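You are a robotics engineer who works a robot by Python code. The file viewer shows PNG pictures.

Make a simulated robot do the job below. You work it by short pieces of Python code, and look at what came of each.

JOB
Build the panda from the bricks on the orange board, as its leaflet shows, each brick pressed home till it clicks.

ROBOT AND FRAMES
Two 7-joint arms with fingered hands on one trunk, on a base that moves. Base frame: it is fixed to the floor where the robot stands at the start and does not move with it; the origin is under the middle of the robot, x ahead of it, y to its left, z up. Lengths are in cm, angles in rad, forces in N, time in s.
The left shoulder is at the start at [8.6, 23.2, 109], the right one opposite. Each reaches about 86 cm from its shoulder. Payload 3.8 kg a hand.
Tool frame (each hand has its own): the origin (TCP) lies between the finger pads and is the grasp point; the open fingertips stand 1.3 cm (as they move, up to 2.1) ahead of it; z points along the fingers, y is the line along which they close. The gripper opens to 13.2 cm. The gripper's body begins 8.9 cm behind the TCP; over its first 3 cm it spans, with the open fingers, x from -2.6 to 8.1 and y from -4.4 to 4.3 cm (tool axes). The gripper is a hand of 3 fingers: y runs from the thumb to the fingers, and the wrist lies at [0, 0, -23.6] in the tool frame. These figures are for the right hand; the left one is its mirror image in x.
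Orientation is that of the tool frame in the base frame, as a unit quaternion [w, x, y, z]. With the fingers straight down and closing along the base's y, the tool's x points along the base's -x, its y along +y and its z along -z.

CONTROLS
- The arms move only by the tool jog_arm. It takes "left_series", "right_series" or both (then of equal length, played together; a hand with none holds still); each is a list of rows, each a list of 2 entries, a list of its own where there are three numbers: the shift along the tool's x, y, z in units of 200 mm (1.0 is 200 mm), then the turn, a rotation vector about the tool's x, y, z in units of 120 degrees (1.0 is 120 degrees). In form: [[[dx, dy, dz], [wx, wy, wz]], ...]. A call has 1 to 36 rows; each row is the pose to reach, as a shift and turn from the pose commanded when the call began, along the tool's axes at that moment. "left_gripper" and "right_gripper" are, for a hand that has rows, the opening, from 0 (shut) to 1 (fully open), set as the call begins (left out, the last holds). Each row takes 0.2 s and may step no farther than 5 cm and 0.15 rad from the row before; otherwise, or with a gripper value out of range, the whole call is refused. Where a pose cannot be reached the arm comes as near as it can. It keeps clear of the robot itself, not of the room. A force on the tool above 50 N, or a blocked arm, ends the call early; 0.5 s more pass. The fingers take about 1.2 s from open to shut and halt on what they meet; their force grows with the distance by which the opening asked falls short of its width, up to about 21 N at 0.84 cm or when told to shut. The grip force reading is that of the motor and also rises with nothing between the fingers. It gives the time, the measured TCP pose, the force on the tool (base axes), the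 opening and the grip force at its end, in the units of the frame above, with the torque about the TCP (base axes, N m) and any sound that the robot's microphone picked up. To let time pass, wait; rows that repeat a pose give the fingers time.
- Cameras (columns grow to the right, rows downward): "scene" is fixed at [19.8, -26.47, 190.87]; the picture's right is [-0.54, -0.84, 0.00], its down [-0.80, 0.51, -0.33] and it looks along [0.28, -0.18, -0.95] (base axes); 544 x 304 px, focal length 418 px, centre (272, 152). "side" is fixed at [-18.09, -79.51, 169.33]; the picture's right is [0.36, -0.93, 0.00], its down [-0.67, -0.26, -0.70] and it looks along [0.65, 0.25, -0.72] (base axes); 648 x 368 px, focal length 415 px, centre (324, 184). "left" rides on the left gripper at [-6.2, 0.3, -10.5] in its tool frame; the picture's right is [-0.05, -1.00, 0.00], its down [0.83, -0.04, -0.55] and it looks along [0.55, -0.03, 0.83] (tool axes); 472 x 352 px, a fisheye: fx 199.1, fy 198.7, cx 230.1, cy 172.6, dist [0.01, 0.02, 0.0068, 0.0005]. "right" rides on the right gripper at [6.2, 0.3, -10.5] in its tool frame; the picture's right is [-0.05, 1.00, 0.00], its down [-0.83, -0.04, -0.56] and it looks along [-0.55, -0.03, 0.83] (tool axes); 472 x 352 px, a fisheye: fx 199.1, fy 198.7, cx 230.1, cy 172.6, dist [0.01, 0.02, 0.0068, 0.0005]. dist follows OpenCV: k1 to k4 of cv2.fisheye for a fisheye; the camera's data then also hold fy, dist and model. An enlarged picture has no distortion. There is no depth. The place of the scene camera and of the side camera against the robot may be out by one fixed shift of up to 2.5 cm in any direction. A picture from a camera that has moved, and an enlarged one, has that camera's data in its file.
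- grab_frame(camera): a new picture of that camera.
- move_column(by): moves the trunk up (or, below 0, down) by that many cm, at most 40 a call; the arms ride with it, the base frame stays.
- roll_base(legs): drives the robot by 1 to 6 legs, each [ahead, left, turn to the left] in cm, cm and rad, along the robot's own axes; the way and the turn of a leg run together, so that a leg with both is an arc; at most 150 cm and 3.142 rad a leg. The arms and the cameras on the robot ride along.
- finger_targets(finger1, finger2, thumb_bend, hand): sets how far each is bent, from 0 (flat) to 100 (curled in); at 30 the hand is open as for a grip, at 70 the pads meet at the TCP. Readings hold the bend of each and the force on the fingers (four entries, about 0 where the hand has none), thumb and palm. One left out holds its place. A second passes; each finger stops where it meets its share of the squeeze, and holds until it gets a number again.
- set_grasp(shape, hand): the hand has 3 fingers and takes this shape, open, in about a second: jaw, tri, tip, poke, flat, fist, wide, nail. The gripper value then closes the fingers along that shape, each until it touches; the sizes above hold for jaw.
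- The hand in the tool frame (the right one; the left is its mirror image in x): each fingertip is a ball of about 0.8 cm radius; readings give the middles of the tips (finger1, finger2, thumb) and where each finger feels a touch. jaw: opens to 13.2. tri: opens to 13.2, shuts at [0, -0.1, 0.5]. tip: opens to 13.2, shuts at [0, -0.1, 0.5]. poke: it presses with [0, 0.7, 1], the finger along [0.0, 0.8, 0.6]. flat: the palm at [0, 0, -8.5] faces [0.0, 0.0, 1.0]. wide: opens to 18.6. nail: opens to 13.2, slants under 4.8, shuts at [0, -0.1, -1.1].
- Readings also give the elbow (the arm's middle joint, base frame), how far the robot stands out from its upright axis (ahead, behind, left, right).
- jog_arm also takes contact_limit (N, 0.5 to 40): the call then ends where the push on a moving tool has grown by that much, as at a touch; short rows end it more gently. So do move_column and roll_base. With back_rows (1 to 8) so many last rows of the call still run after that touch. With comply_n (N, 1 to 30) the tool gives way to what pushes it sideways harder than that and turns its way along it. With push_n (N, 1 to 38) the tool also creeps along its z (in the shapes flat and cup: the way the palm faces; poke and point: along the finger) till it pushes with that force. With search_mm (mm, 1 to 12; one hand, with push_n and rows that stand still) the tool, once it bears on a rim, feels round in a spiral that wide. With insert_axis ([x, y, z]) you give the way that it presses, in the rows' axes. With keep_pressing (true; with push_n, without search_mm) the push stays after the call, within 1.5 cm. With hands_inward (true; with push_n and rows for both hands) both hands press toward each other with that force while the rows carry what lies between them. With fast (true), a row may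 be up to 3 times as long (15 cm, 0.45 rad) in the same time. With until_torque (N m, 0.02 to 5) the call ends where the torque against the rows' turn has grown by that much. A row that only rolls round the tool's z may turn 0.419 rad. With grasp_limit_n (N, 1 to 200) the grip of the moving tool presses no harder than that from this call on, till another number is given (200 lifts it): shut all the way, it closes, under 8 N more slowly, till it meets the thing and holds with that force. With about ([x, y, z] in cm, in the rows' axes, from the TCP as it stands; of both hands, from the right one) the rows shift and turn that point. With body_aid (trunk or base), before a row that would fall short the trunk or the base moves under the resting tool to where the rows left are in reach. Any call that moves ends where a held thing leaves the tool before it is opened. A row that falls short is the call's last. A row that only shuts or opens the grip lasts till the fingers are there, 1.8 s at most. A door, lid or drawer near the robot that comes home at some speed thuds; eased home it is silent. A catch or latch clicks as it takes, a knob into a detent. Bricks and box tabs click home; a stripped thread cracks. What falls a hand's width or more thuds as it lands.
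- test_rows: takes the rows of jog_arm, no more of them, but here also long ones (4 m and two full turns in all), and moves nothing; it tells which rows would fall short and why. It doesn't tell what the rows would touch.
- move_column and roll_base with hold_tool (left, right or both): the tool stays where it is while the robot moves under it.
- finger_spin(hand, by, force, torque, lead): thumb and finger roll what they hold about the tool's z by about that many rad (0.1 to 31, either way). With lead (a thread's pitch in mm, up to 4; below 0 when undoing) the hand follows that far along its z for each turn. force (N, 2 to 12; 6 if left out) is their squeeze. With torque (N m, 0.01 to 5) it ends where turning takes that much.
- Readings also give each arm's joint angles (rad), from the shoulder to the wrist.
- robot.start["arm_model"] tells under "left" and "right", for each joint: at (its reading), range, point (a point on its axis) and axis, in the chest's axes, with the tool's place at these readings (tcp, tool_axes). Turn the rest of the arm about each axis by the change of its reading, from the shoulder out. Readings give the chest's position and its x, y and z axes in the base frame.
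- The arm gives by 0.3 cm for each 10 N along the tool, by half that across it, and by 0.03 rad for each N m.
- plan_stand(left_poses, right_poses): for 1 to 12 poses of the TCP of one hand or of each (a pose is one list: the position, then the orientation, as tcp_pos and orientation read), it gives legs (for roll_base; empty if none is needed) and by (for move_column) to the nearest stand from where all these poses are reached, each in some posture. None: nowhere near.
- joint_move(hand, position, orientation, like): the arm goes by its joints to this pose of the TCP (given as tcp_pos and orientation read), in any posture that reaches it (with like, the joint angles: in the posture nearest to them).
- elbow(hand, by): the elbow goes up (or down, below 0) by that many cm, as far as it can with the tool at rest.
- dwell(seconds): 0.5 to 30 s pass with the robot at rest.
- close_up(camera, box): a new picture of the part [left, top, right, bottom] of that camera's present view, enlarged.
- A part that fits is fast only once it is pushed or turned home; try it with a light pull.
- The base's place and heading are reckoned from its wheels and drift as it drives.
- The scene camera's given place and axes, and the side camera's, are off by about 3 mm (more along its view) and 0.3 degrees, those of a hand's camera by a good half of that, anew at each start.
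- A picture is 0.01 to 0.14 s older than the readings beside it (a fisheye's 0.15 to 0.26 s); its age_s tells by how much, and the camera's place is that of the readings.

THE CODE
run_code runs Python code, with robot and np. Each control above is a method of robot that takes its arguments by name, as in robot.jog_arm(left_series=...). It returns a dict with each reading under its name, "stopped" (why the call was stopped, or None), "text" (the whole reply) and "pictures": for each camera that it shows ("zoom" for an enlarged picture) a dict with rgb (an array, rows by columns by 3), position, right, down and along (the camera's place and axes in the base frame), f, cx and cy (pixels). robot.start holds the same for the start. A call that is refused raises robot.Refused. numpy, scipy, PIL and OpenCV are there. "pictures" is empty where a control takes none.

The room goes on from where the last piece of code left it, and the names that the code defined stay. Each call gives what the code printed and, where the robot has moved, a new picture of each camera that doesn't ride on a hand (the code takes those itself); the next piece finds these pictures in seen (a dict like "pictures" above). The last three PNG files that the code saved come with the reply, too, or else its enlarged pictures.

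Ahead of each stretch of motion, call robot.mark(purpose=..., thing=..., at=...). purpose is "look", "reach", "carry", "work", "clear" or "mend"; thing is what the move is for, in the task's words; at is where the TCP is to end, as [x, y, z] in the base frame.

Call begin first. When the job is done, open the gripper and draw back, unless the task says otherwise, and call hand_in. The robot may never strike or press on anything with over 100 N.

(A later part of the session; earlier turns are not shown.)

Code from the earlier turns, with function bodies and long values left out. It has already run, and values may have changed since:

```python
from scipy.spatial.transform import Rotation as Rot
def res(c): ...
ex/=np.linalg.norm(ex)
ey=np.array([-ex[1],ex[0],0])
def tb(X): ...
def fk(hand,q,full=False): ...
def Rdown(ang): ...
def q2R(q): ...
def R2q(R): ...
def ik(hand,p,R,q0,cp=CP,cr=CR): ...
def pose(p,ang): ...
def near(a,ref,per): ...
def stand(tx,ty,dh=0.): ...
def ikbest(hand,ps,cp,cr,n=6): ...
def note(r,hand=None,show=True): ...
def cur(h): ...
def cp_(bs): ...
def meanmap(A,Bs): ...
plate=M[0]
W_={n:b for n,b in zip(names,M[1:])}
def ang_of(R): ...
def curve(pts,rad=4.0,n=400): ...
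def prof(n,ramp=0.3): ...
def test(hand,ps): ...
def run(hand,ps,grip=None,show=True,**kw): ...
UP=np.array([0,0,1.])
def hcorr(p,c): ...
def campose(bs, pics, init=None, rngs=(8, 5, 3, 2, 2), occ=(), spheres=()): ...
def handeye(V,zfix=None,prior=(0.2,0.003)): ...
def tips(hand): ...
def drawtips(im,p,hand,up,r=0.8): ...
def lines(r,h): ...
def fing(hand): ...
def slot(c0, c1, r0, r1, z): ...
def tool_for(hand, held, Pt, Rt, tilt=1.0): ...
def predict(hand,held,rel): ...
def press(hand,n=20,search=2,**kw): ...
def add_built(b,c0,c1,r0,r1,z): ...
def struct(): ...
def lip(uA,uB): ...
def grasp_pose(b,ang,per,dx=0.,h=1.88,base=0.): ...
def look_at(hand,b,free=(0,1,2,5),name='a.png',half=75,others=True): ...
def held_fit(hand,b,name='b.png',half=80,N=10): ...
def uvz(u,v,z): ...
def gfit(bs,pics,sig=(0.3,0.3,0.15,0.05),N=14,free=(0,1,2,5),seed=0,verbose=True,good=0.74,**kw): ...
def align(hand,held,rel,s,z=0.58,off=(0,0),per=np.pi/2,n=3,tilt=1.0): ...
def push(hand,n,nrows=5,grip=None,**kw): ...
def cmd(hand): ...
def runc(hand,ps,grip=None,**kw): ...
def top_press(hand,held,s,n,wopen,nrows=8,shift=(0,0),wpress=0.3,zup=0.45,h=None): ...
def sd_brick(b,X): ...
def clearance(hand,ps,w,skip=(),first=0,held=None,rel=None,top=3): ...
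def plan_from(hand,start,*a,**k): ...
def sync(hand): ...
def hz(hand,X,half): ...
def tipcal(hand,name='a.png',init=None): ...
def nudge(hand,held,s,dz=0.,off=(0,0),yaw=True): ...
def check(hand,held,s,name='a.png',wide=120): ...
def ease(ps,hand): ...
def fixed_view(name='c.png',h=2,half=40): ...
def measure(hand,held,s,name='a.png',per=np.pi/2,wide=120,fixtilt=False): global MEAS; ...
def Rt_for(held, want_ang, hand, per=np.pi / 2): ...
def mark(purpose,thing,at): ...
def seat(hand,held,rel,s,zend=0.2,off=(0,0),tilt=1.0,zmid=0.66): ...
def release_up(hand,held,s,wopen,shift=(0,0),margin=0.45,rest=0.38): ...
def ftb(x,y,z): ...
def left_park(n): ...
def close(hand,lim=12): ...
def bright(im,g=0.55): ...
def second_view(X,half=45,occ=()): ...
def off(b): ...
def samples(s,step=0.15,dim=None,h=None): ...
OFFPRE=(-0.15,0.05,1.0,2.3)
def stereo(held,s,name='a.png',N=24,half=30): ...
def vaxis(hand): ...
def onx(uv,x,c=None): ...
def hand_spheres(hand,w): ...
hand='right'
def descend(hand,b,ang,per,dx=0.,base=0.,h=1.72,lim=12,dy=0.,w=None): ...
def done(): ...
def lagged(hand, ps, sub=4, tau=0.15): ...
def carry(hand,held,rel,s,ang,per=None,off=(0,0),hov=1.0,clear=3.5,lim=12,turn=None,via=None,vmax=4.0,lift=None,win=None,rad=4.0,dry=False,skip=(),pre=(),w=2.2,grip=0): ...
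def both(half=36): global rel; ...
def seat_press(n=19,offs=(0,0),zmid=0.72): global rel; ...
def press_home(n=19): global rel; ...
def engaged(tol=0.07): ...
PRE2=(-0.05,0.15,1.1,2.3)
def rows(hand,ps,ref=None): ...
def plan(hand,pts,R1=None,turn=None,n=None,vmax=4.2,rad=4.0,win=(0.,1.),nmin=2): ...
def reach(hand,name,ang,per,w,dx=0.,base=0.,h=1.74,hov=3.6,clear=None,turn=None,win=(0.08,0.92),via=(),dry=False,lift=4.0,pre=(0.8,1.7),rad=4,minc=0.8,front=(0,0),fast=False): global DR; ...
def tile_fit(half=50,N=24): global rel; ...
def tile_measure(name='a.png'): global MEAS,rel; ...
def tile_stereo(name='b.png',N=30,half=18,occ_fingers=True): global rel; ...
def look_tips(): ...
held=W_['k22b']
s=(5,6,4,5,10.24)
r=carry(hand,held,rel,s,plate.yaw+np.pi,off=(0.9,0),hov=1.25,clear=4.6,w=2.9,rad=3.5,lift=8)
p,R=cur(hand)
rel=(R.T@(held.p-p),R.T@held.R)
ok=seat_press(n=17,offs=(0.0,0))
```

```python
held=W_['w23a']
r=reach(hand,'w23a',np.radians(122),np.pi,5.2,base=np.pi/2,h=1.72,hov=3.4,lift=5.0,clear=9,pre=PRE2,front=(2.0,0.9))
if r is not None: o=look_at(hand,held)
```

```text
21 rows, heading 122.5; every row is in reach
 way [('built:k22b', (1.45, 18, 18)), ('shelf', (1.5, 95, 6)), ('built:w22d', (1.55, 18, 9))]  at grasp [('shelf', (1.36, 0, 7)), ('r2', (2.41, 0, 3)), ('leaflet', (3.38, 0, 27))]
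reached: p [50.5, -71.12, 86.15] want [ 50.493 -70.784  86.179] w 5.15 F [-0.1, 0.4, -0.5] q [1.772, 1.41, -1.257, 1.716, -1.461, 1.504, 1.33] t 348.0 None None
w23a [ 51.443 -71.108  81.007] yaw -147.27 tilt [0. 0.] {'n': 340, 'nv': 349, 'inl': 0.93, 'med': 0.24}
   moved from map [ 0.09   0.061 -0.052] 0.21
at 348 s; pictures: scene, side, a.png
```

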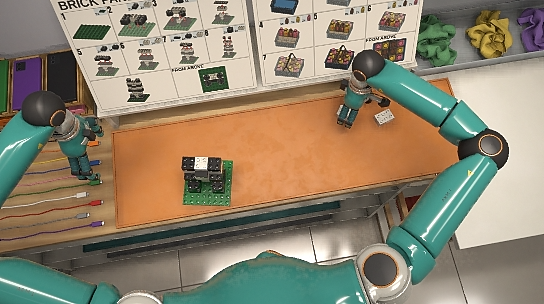

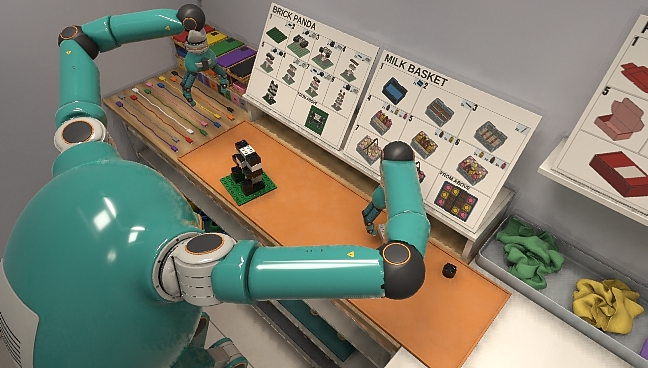

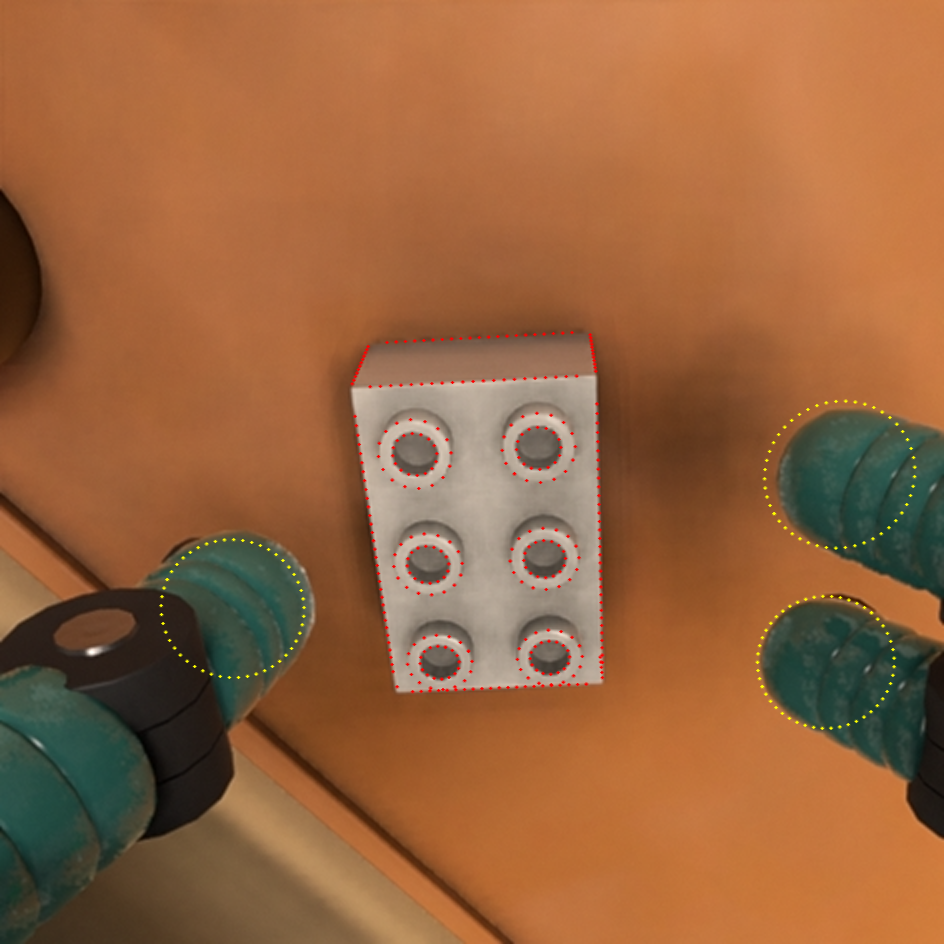

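```python
g,Rg=grasp_pose(held,np.radians(122),np.pi,0,1.72,np.pi/2)
print(clearance(hand,lagged(hand,plan(hand,[g+UP*2.0,g],Rg,n=4,rad=2)),4.9,skip=('w23a',)))
rel=descend(hand,held,np.radians(122),np.pi,base=np.pi/2,h=1.72,w=4.7)
print(rel is not None)
s=(1,3,4,5,12.16)
if rel is not None:
    p,R=cur(hand)
    carry(hand,held,rel,s,plate.yaw+np.pi,hov=1.2,clear=4.6,w=2.9,rad=3.5,lift=2.0,via=[p+UP*9-ey*2.5],win=(0.2,0.85),dry=True)
```

```text
[('shelf', (0.96, 9, 6)), ('leaflet', (1.85, 6, 7)), ('r2', (2.57, 27, 4))]
down: p [51.32, -71.28, 82.8] want [ 51.416 -71.066  82.727] F [0.5, -0.1, -0.7] w 4.73 None None
closed: p [51.32, -71.29, 82.78] F [-0.1, 0.9, 0.1] w 2.79 g 12.2 ff [4.1, 4.6, 0.0, 0.0, 8.6, 0.0] t 350.6 None None
w23a [ 51.363 -71.128  81.02 ] yaw -147.59 tilt [-0.454 -0.179] {'n': 316, 'nv': 328, 'inl': 0.91, 'med': 0.23}
   in tool [-0.05   0.052  1.784] tips in brick [[1.2, -2.2, 1.34], [-1.16, -2.14, 1.29], [-0.01, 2.34, 1.45]]
True
21 rows to heading 146.3 [('built:w22d', (0.77, 19, 51)), ('built:k22c', (0.77, 19, 41)), ('shelf', (1.3, 1, 6)), ('built:k22b', (2.0, 20, 55))]
  with lag [('built:w22d', (0.77, 89, 51)), ('built:k22c', (0.77, 89, 41)), ('shelf', (1.34, 9, 6)), ('built:k22b', (2.0, 86, 55))]
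at 351 s; pictures: scene, side, b.png
```

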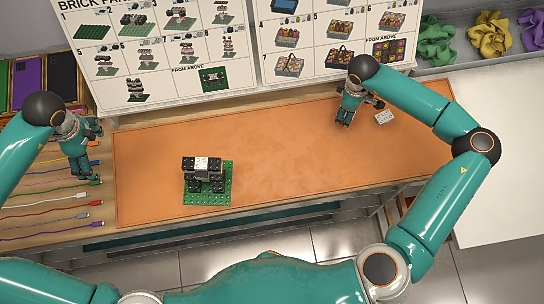

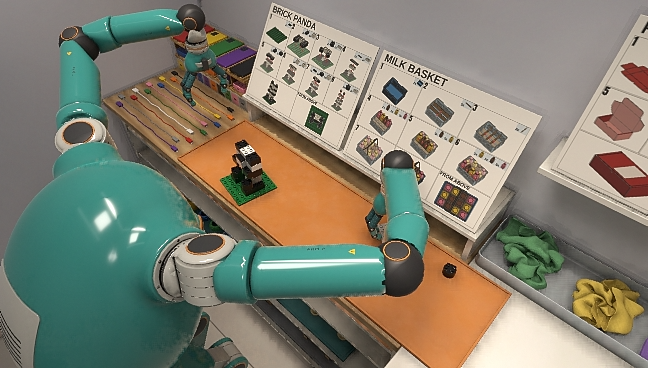

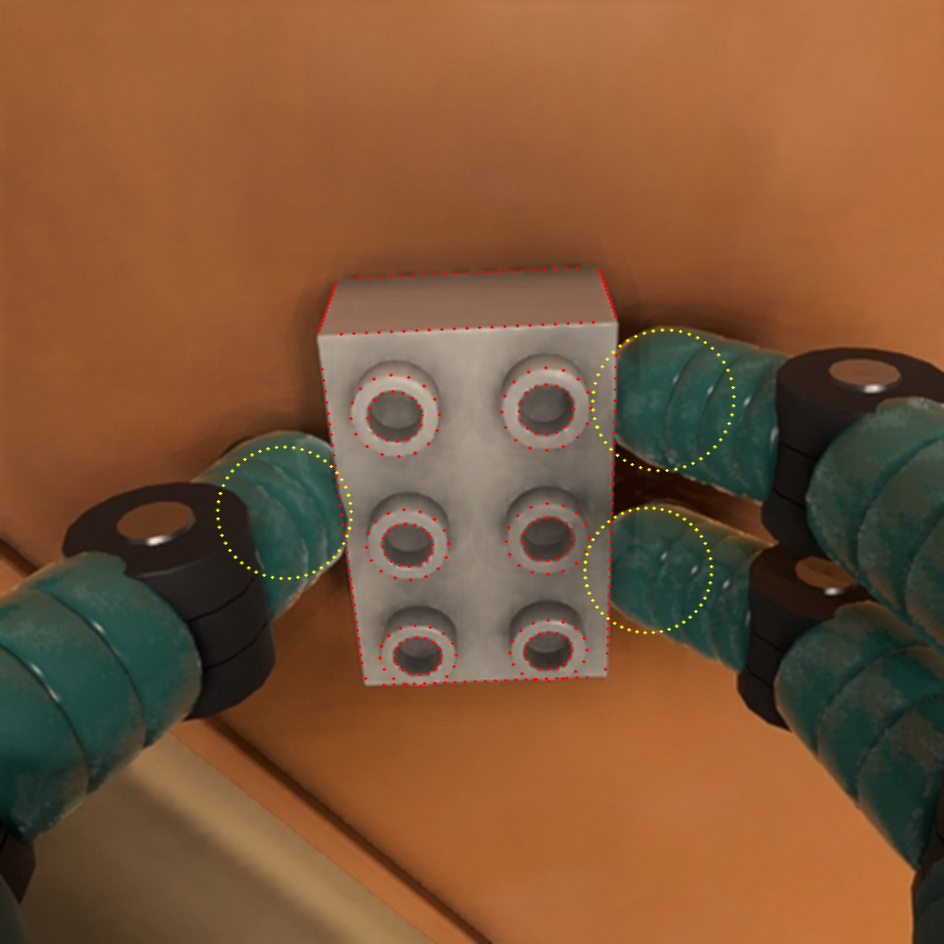

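```python
r=carry(hand,held,rel,s,plate.yaw+np.pi,hov=1.2,clear=4.8,w=2.9,rad=3.5,lift=2.0,via=[p+UP*10-ey*2.5],win=(0.2,0.85))
if r is not None: rel=measure(hand,held,s)
```

```text
21 rows to heading 146.3 [('built:w22d', (0.77, 19, 51)), ('built:k22c', (0.77, 19, 41)), ('shelf', (1.28, 1, 6)), ('built:k22b', (2.0, 20, 55))]
  with lag [('built:w22d', (0.77, 89, 51)), ('built:k22c', (0.77, 89, 41)), ('shelf', (1.31, 9, 6)), ('built:k22b', (2.0, 86, 55))]
carried: p [57.98, -26.66, 96.67] want [ 57.823 -26.579  96.775] F [0.2, 0.1, 0.1] w 2.77 g 12.0 ff [4.9, 5.6, 0.0, 0.0, 10.6, 0.0] q [2.281, 0.384, -1.251, 1.414, -1.346, 1.677, 1.752] t 354.9 None None
w23a [ 57.799 -26.491  94.979] yaw -124.36 tilt [-1.197  0.459] {'n': 317, 'nv': 332, 'inl': 0.91, 'med': 0.21}
plate [ 54.982 -27.704  80.951] yaw -33.91 tilt [-0.159 -0.105] {'n': 2470, 'nv': 2529, 'inl': 0.75, 'med': 0.32}
   offset u -0.221 v 0.079 z 1.258  dyaw -0.45  tilt u 0.11 v -1.18
   in tool [-0.059  0.069  1.682] tips z [1.24 1.23 1.31]
at 355 s; pictures: scene, side, a.png
```

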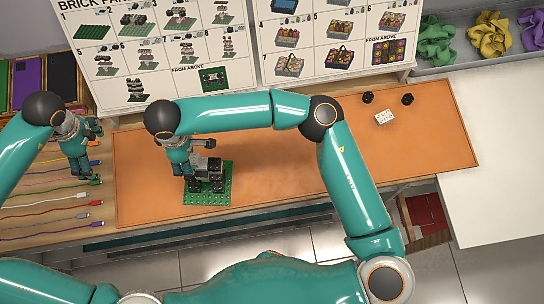

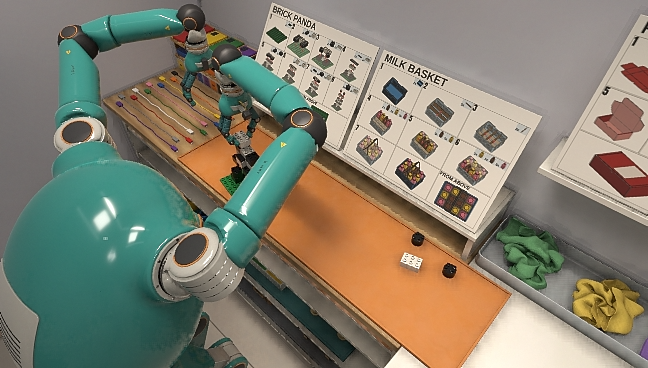

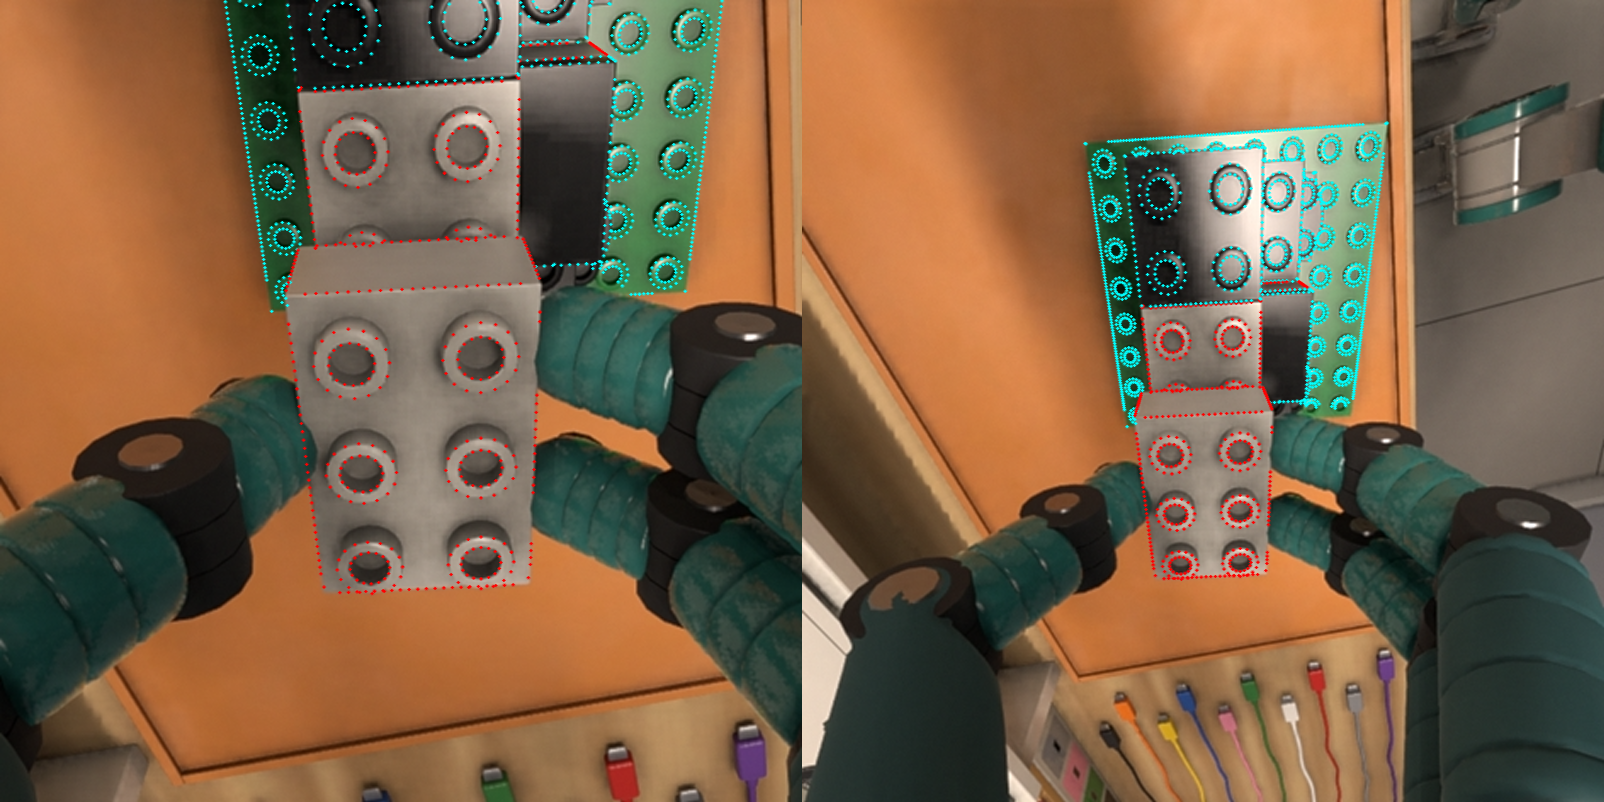

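```python
ok=seat_press(n=23);print(ok)
```

```text
seated: F [-0.3, -0.8, 2.9] w 2.77 ff [5.0, 5.9, 0.0, 0.0, 11.4, 0.0] t 356.4 None heard None
w23a [ 57.61  -26.539  94.215] yaw -124.26 tilt [-0.201 -0.152] {'n': 325, 'nv': 335, 'inl': 0.94, 'med': 0.24}
plate [ 54.948 -27.635  81.094] yaw -34.04 tilt [-0.049 -0.039] {'n': 2348, 'nv': 2416, 'inl': 0.76, 'med': 0.29}
   offset u -0.013 v -0.004 z 0.358  dyaw -0.22  tilt u 0.18 v -0.06
   in tool [-0.065  0.061  1.651] tips z [1.22 1.2  1.27]
pushed: moved [ 0.15  -0.24  -0.505] F [-0.2, -2.3, 22.7] mean [-0.31, -1.6, 16.45] T [-0.01, 0.04, 0.01] w 2.92 g 21.6 ff [11.7, 12.0, 0.0, 0.0, 24.8, 0.0] t 358.0 | stopped: None | heard: click
w23a [ 57.654 -26.546  93.929] yaw -124.15 tilt [-0.249 -0.121] {'n': 326, 'nv': 341, 'inl': 0.93, 'med': 0.22}
plate [ 54.996 -27.664  81.16 ] yaw -33.97 tilt [-0.033  0.051] {'n': 2266, 'nv': 2348, 'inl': 0.76, 'med': 0.28}
   offset u -0.007 v -0.008 z 0.008  dyaw -0.18  tilt u 0.26 v -0.08
   in tool [-0.037  0.081  1.44 ] tips z [1.14 1.12 1.11]
True
at 358 s; pictures: scene, side, a.png
```

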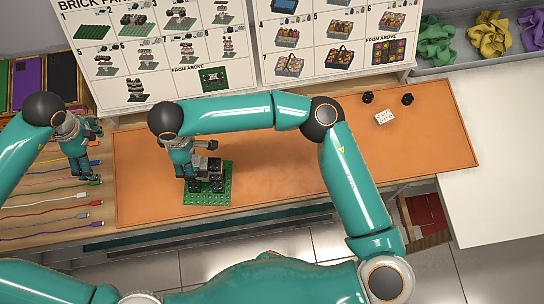

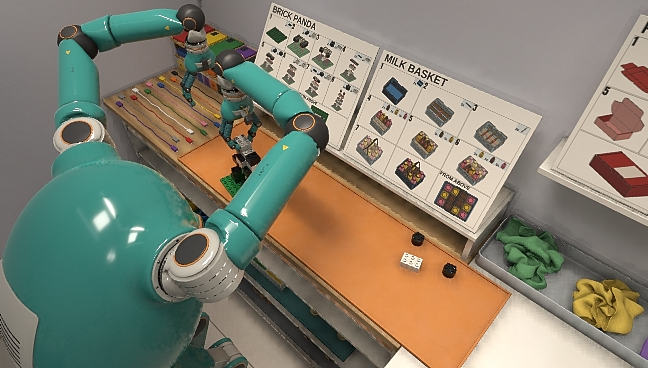

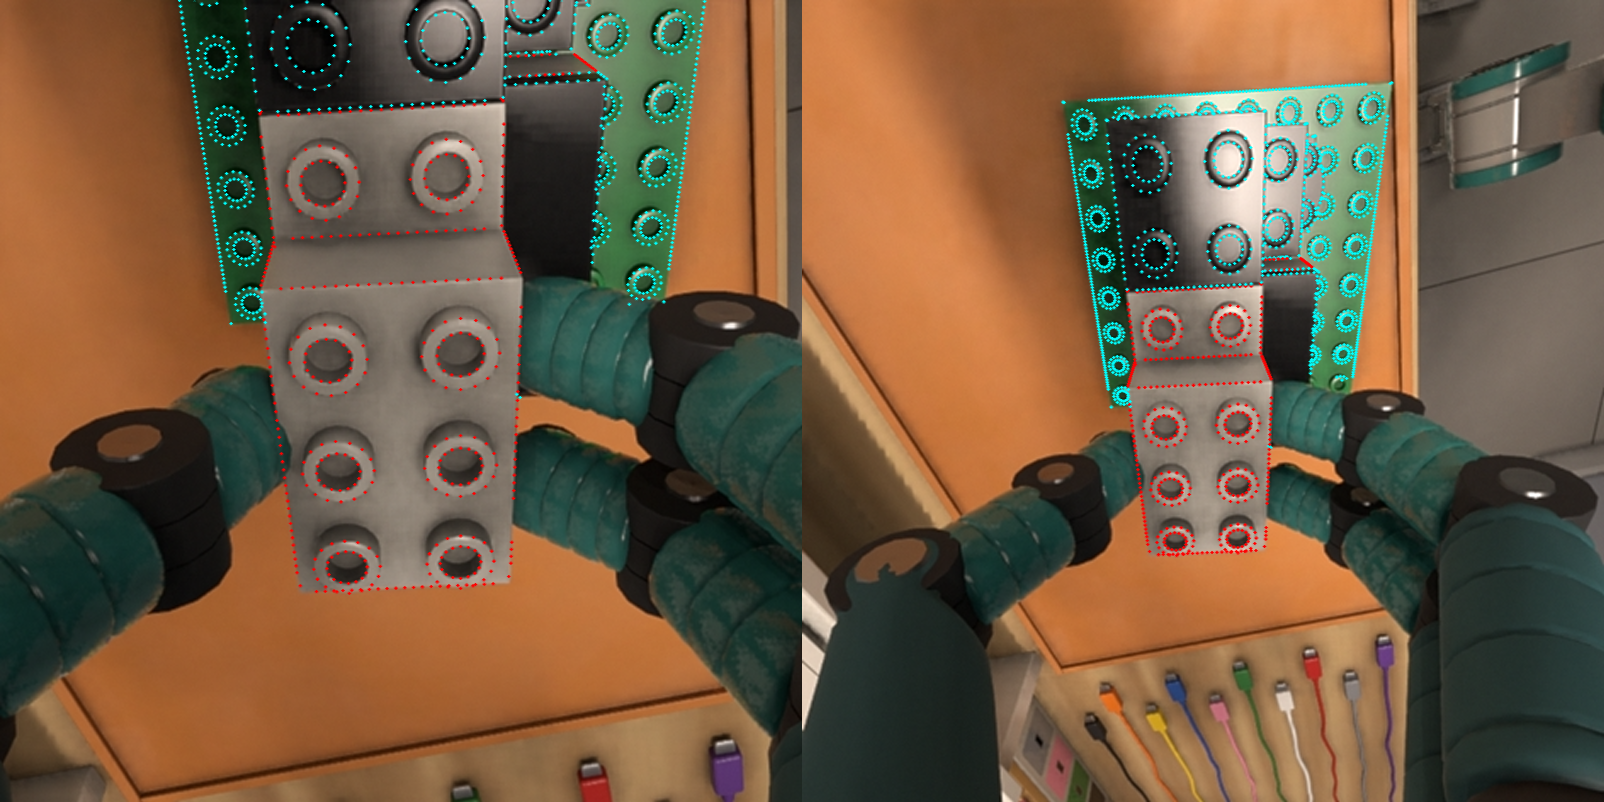

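```python
done()
held=W_['w23c']
r=reach(hand,'w23c',np.radians(174),np.pi,5.2,base=np.pi/2,h=1.74,hov=3.6,lift=5.0,clear=9,pre=OFFPRE,front=(1.0,0.3),minc=0.6)
if r is not None:
    o=look_at(hand,held)
    o=look_at(hand,W_['r2'],name='b.png',half=60)
    g,Rg=grasp_pose(held,np.radians(174),np.pi,0,1.74,np.pi/2);print(clearance(hand,[(g,Rg)],4.6,skip=('w23c',)))
```

```text
26 rows, heading 174.2; every row is in reach
 way [('built:w23a', (1.34, 18, 18)), ('w23c', (2.34, 113, 0)), ('built:w22d', (2.67, 18, 18))]  at grasp [('r2', (0.83, 0, 3)), ('shelf', (3.43, 0, 6)), ('leaflet', (6.0, 0, 27))]
reached: p [44.43, -79.81, 86.22] want [ 44.313 -79.522  86.34 ] w 5.17 F [0.4, 0.0, -0.5] q [1.623, 1.611, -1.157, 1.672, -1.435, 1.497, 0.178] t 363.4 None None
w23c [ 44.675 -79.729  80.928] yaw -95.77 tilt [0. 0.] {'n': 321, 'nv': 346, 'inl': 0.84, 'med': 0.2}
   moved from map [ 0.036 -0.088 -0.072] 0.01
r2 [ 52.361 -79.754  80.878] yaw -114.94 tilt [0. 0.] {'n': 106, 'nv': 113, 'inl': 0.84, 'med': 0.32}
   moved from map [ 0.055 -0.087 -0.122] 0.07
[('r2', (1.11, 0, 3)), ('shelf', (3.54, 0, 6)), ('leaflet', (5.92, 0, 27))]
at 363 s; pictures: scene, side, a.png, b.png
```

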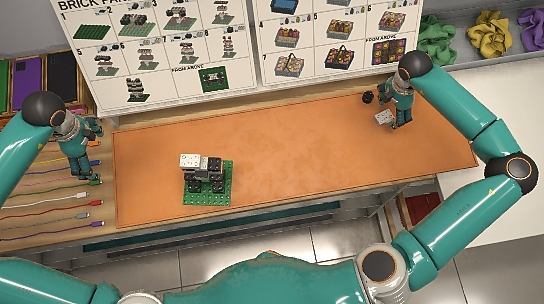

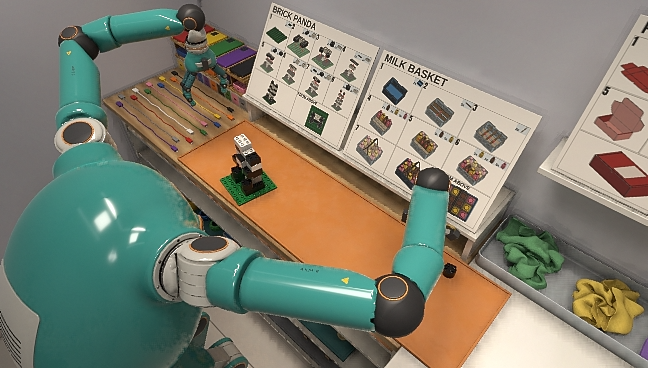

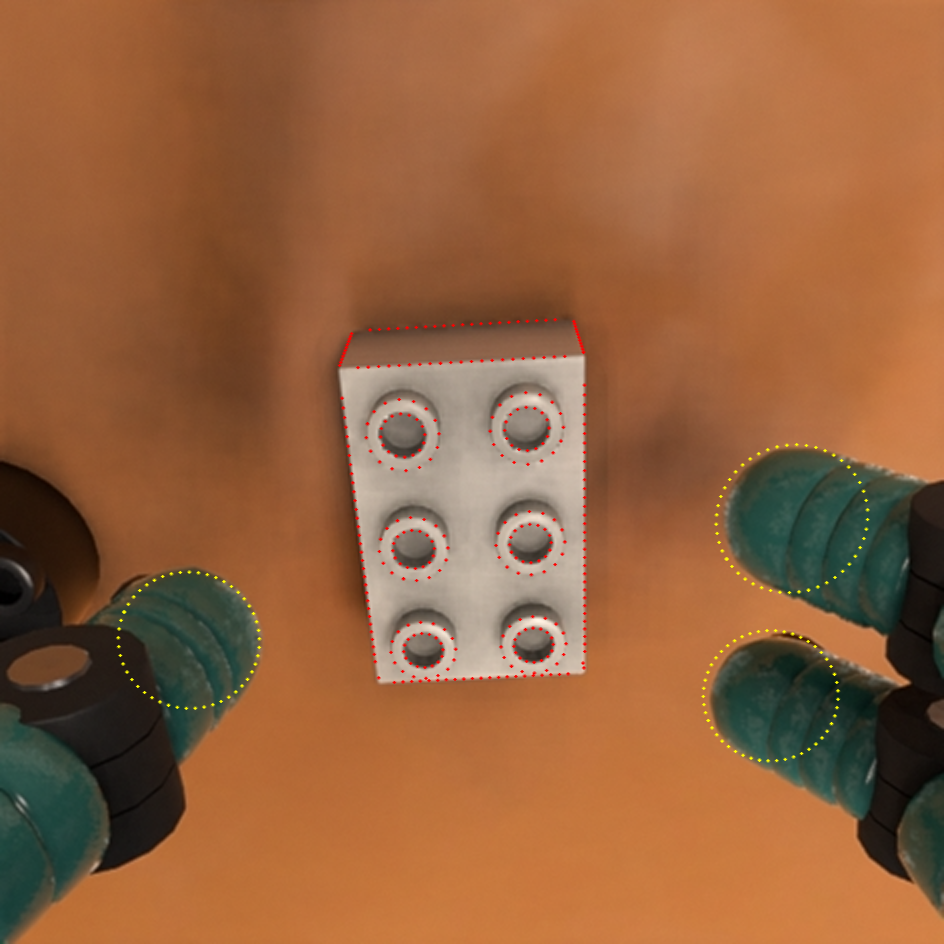

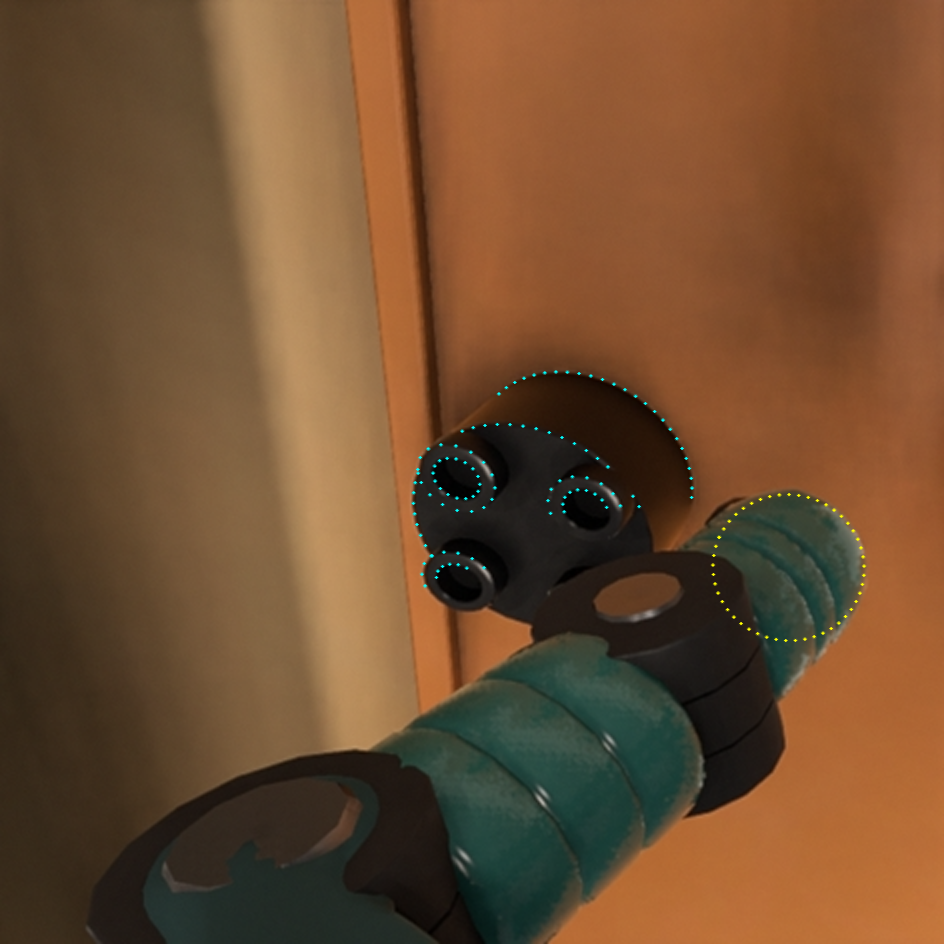

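```python
rel=descend(hand,held,np.radians(174),np.pi,base=np.pi/2,h=1.74,w=4.6)
print(rel is not None)
s=(4,6,4,5,12.16)
if rel is not None and abs(rel[0][2]-1.8)<0.2 and abs(rel[0][0])<0.3:
    r=carry(hand,held,rel,s,plate.yaw+np.pi,off=(0.9,0),hov=1.25,clear=4.8,w=2.9,rad=3.5,lift=9)
    if r is not None: rel=measure(hand,held,s)
```

```text
down: p [44.51, -79.9, 82.78] want [ 44.626 -79.724  82.668] F [-0.3, 0.0, 0.3] w 4.51 None None
closed: p [44.51, -79.9, 82.78] F [0.7, -0.5, 0.3] w 2.7 g 12.0 ff [5.1, 5.9, 0.0, 0.1, 11.0, 0.0] t 366.9 None None
w23c [ 44.61  -79.684  80.986] yaw -97.01 tilt [ 0.058 -0.584] {'n': 308, 'nv': 339, 'inl': 0.86, 'med': 0.24}
   in tool [-0.119  0.     1.639] tips in brick [[1.39, -2.05, 1.18], [-1.0, -2.12, 1.13], [0.07, 2.34, 1.22]]
True
22 rows to heading 147.4 [('built:w22d', (0.82, 20, 36)), ('built:k22b', (0.82, 20, 41)), ('built:w23a', (0.9, 21, 35)), ('built:t12', (2.53, 20, 35))]
  with lag [('built:w22d', (0.82, 93, 36)), ('built:k22b', (0.82, 93, 41)), ('built:w23a', (0.9, 88, 35)), ('r2', (2.42, 8, 3))]
carried: p [54.34, -31.43, 96.81] want [ 54.421 -31.38   96.68 ] F [0.6, 0.1, 0.2] w 2.7 g 12.2 ff [5.2, 5.9, 0.1, 0.0, 11.1, 0.0] q [2.224, 0.562, -1.218, 1.667, -1.326, 1.682, 1.798] t 371.4 None None
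w23c [ 54.437 -31.201  95.285] yaw -123.60 tilt [-0.47  0.14] {'n': 322, 'nv': 337, 'inl': 0.9, 'med': 0.23}
plate [ 55.139 -27.726  81.129] yaw -34.03 tilt [-0.099  0.044] {'n': 3284, 'nv': 3440, 'inl': 0.8, 'med': 0.28}
   offset u 0.868 v -0.211 z 1.394  dyaw 0.43  tilt u 0.13 v -0.36
   in tool [-0.125  0.003  1.622] tips z [1.18 1.13 1.2 ]
at 371 s; pictures: scene, side, b.png, a.png
```

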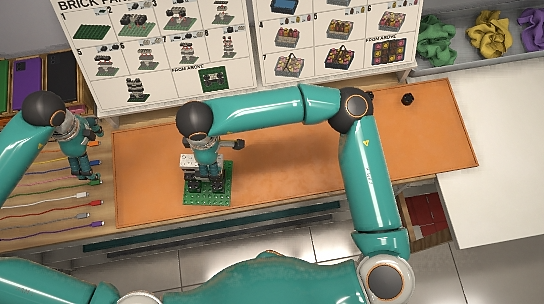

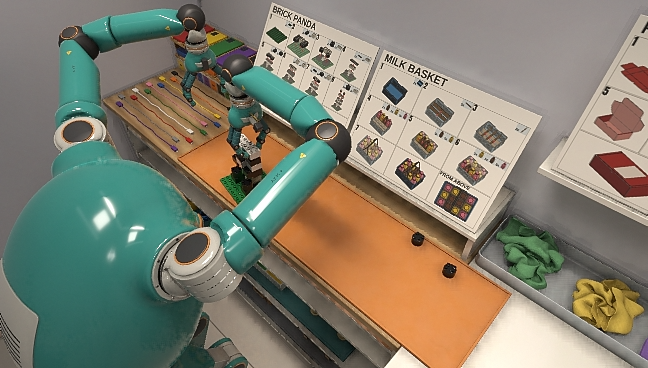

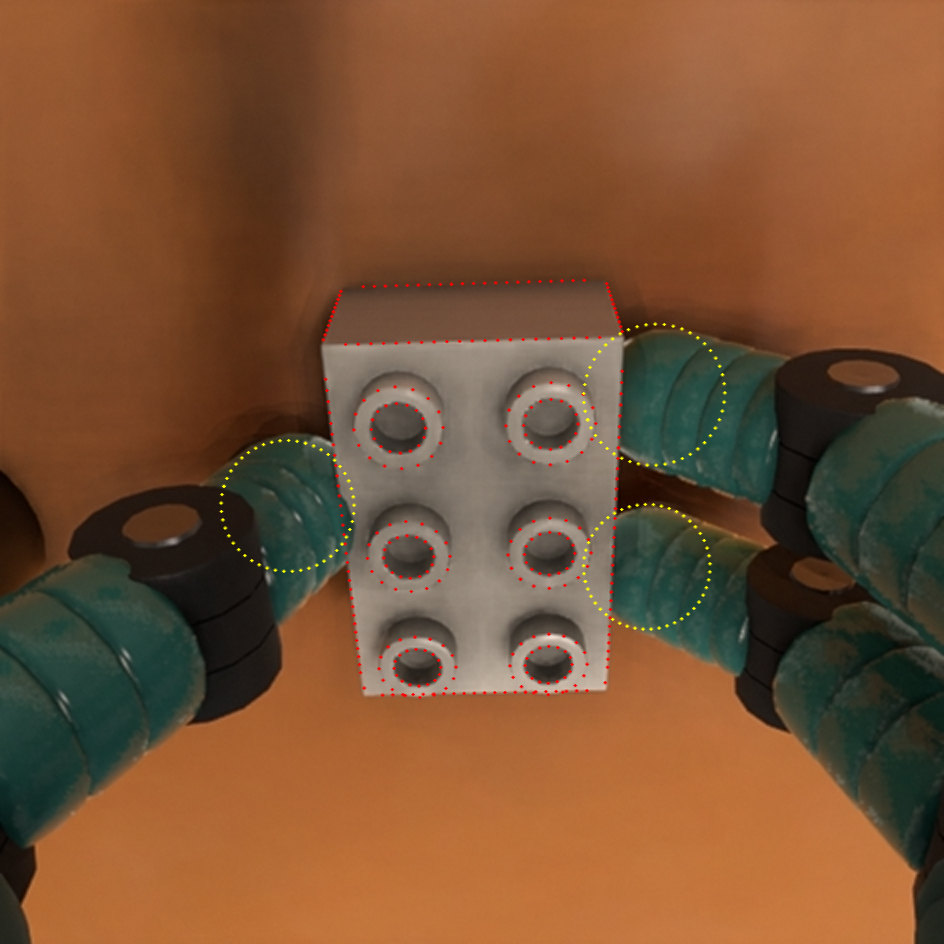

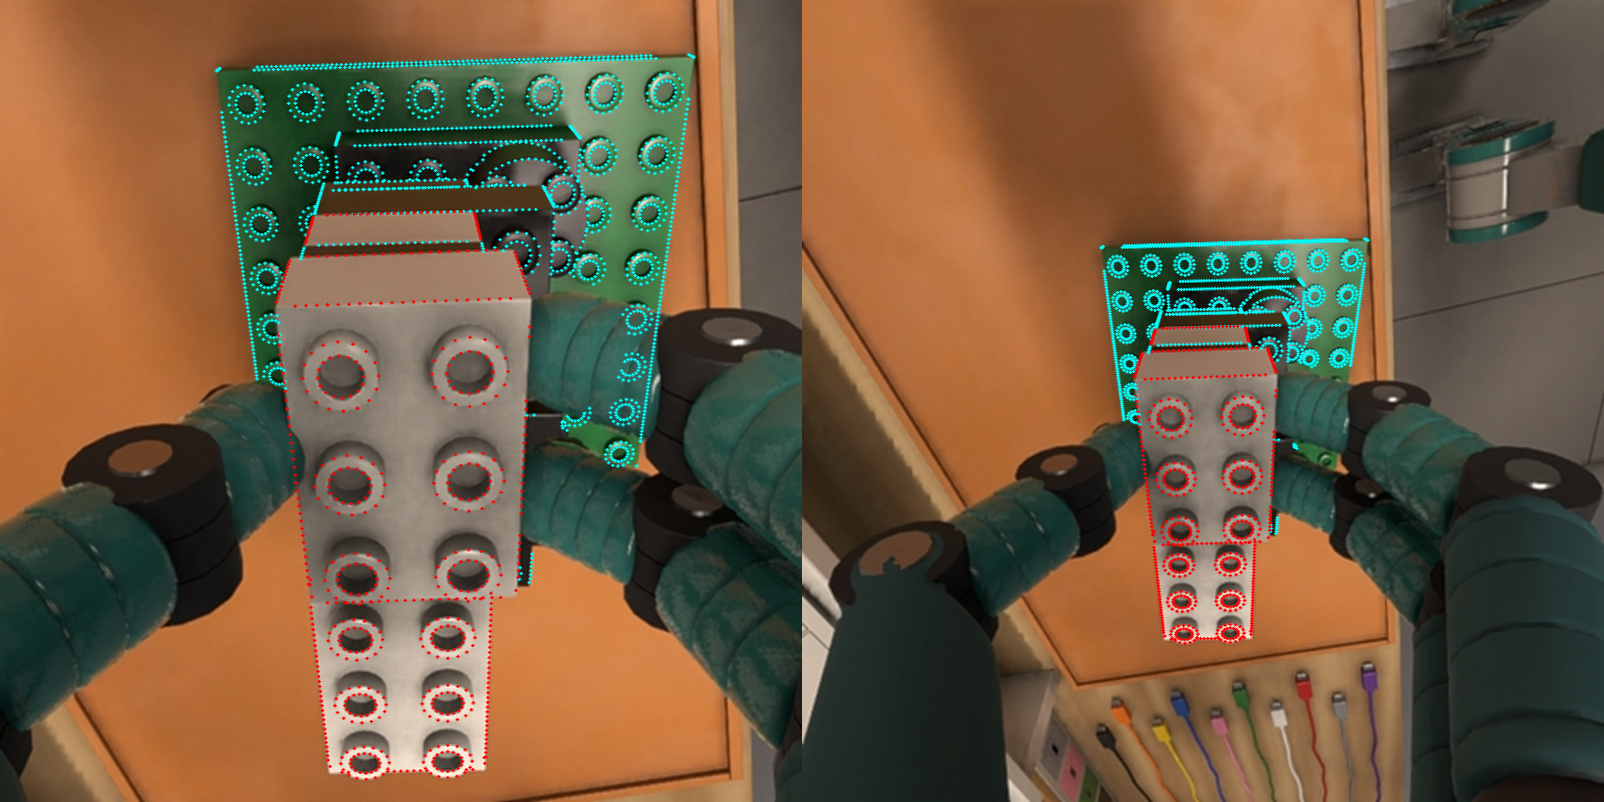

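```python
ok=seat_press(n=23,offs=(0.01,0));print(ok)
```

```text
seated: F [-0.8, -1.1, 4.8] w 2.7 ff [5.3, 6.1, 0.0, 0.0, 11.8, 0.0] t 372.9 None heard None
w23c [ 55.038 -30.569  94.182] yaw -124.05 tilt [ 0.012 -0.4  ] {'n': 329, 'nv': 342, 'inl': 0.92, 'med': 0.23}
plate [ 55.02  -27.608  80.995] yaw -33.94 tilt [-0.096 -0.037] {'n': 3366, 'nv': 3530, 'inl': 0.78, 'med': 0.27}
   offset u 0.027 v 0.082 z 0.429  dyaw -0.12  tilt u 0.24 v 0.29
   in tool [-0.115  0.015  1.582] tips z [1.12 1.07 1.19]
NOT engaged
False
at 373 s; pictures: scene, side, a.png
```

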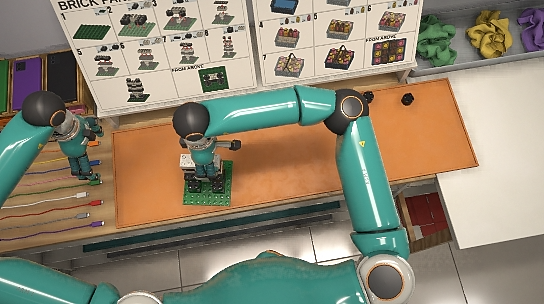

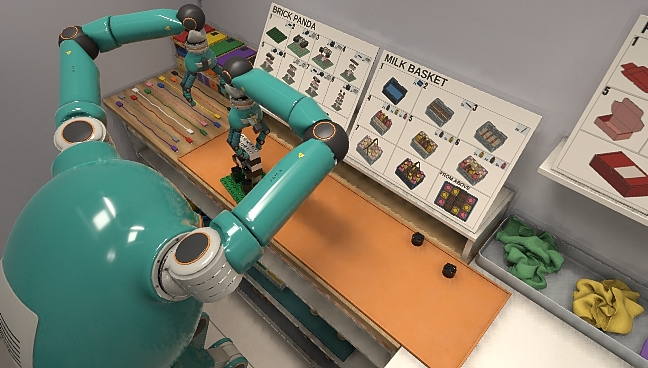

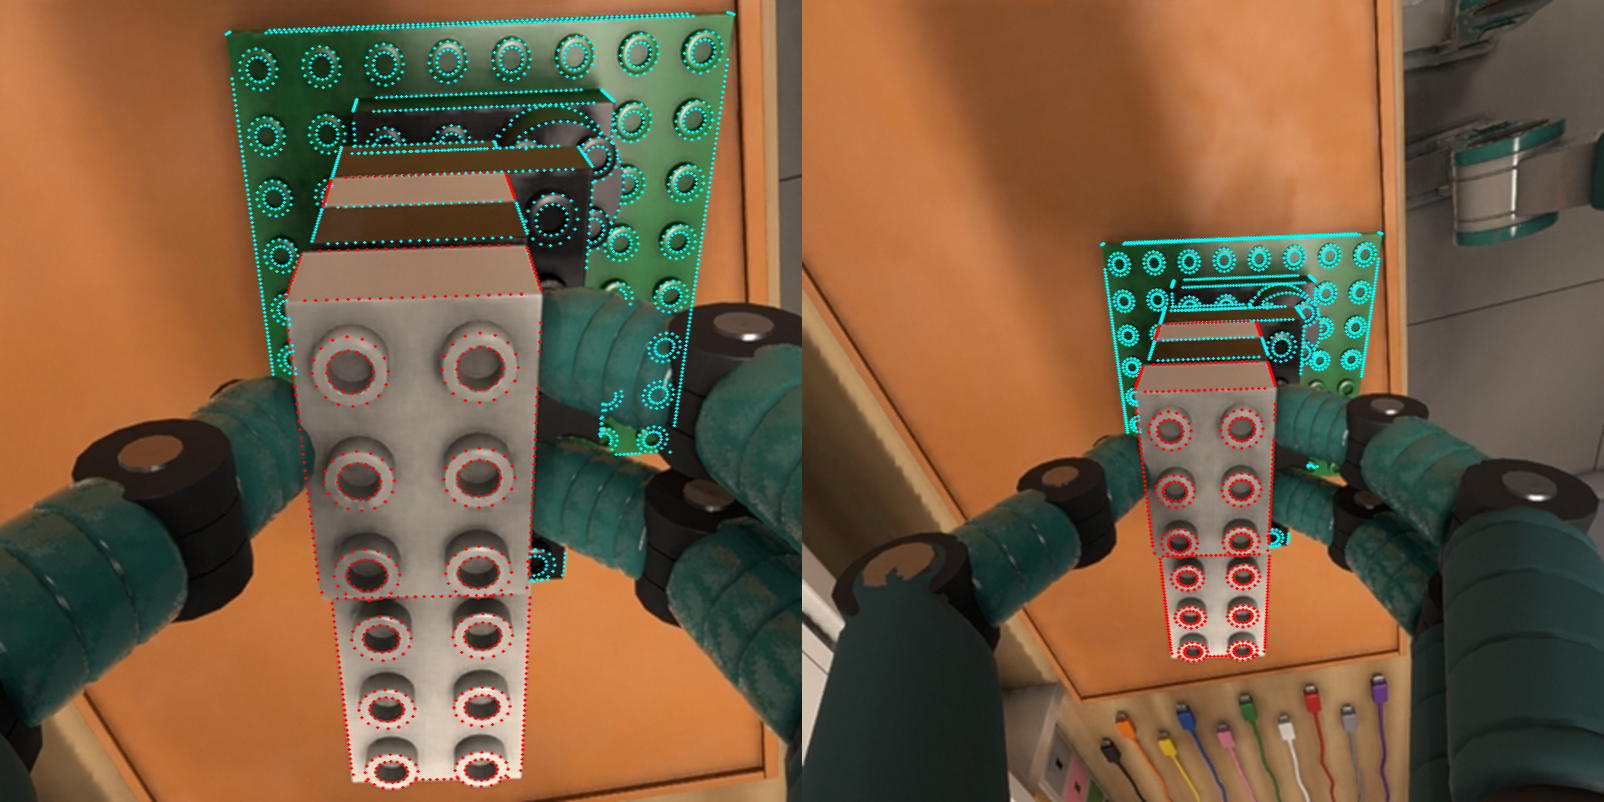

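```python
nudge(hand,held,s,dz=-0.07,off=(-0.005,-0.025),yaw=False)
predict(hand,held,rel)
rel=measure(hand,held,s);print(engaged())
if engaged(): ok=press_home(23);print(ok)
```

```text
nudged by [-0.07   0.087 -0.07 ] 0.0 F [0.8, -1.5, 5.8] ff [5.4, 6.3, 0.0, 0.0, 13.3, 0.1] None None
w23c [ 55.02  -30.566  94.178] yaw -124.07 tilt [ 0.141 -0.549] {'n': 333, 'nv': 345, 'inl': 0.91, 'med': 0.22}
plate [ 55.02  -27.61   80.995] yaw -33.94 tilt [-0.168 -0.026] {'n': 3369, 'nv': 3516, 'inl': 0.79, 'med': 0.27}
   offset u 0.025 v 0.079 z 0.424  dyaw -0.13  tilt u 0.26 v 0.55
   in tool [-0.112  0.006  1.561] tips z [1.09 1.04 1.18]
False
at 373 s; pictures: scene, side, a.png
```

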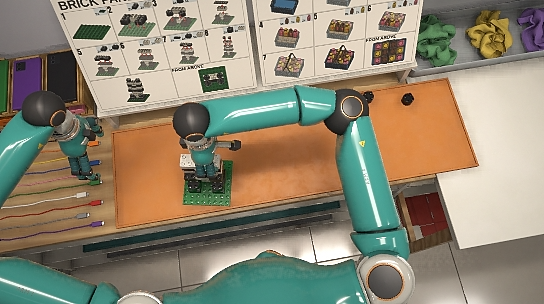

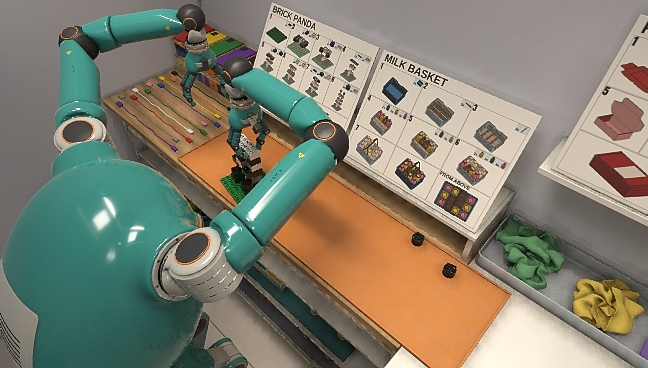

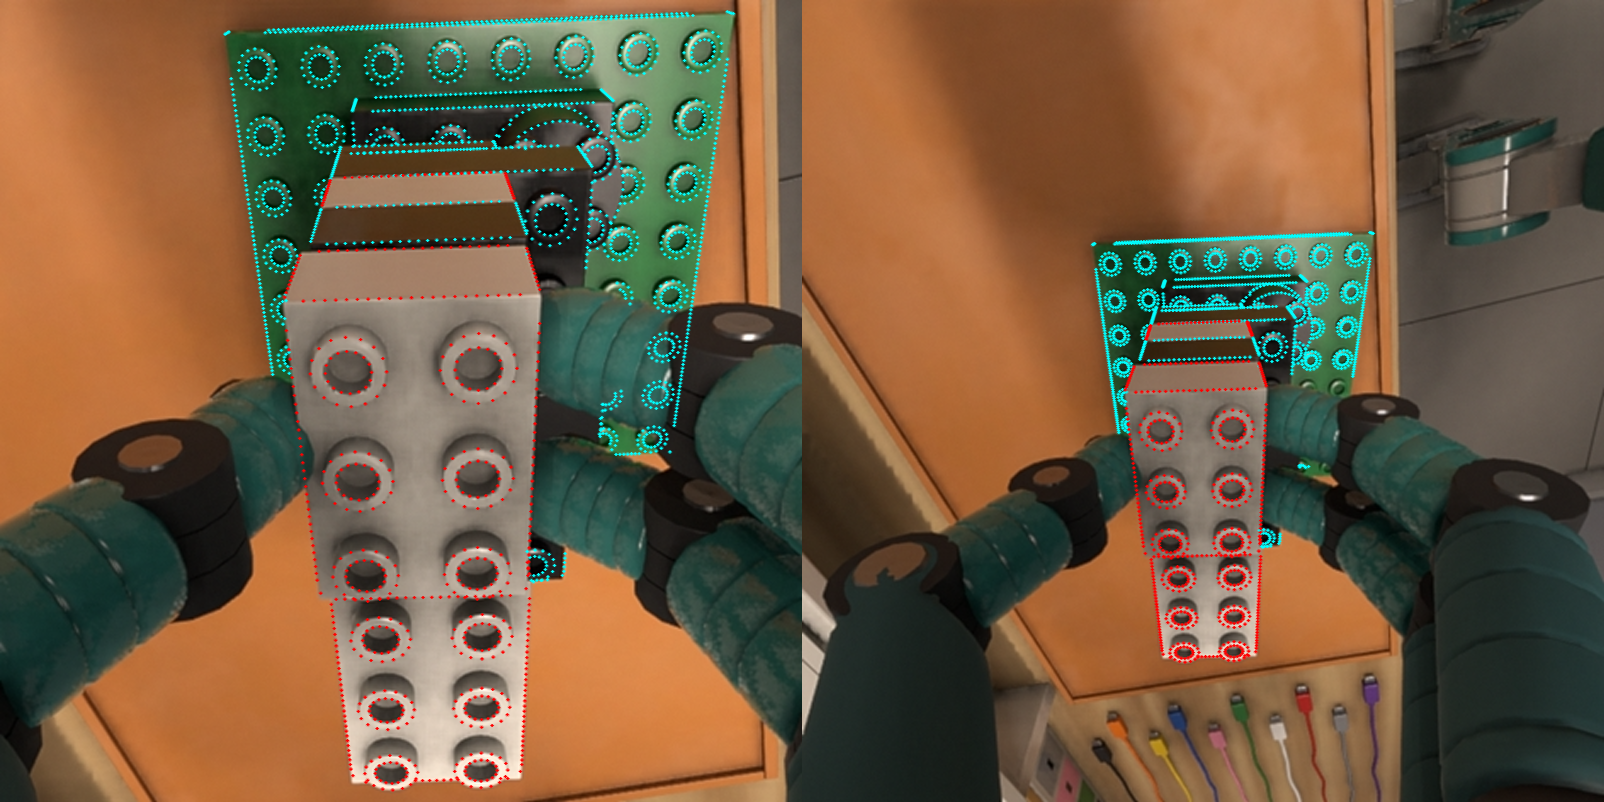

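```python
p,R=cur(hand);d=uvz(0,-0.02,0)+UP*0.14
r=run(hand,[(p+d,R),(p+d,R)],show=False)
print(r['right_contact_force'],r.get('heard'))
predict(hand,held,rel);held.p[2]-=0.05
rel=measure(hand,held,s);print(engaged())
if engaged(): ok=press_home(23);print(ok)
```

```text
[1.8, 0.2, 1.2] None
w23c [ 54.996 -30.55   94.023] yaw -123.95 tilt [-0.701  0.014] {'n': 331, 'nv': 340, 'inl': 0.94, 'med': 0.24}
plate [ 55.068 -27.679  80.895] yaw -34.05 tilt [-0.208  0.082] {'n': 3375, 'nv': 3534, 'inl': 0.79, 'med': 0.27}
   offset u 0.008 v -0.002 z 0.363  dyaw 0.09  tilt u 0.33 v -0.37
   in tool [-0.121 -0.008  1.585] tips z [1.15 1.1  1.16]
True
pushed: moved [-0.006 -0.137 -0.388] F [1.7, -3.1, 22.8] mean [0.16, -2.14, 16.0] T [-0.06, -0.02, 0.04] w 2.88 g 21.0 ff [11.0, 11.9, 0.1, 0.1, 25.5, 0.0] t 375.5 | stopped: None | heard: click
w23c [ 55.035 -30.543  93.785] yaw -123.98 tilt [-0.356 -0.275] {'n': 335, 'nv': 343, 'inl': 0.93, 'med': 0.26}
plate [ 55.097 -27.656  81.027] yaw -34.04 tilt [-0.165 -0.015] {'n': 3314, 'nv': 3463, 'inl': 0.8, 'med': 0.28}
   offset u 0.004 v -0.007 z -0.001  dyaw 0.06  tilt u 0.32 v -0.01
   in tool [-0.113 -0.039  1.38 ] tips z [1.02 0.92 1.09]
True
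at 376 s; pictures: scene, side, a.png
```

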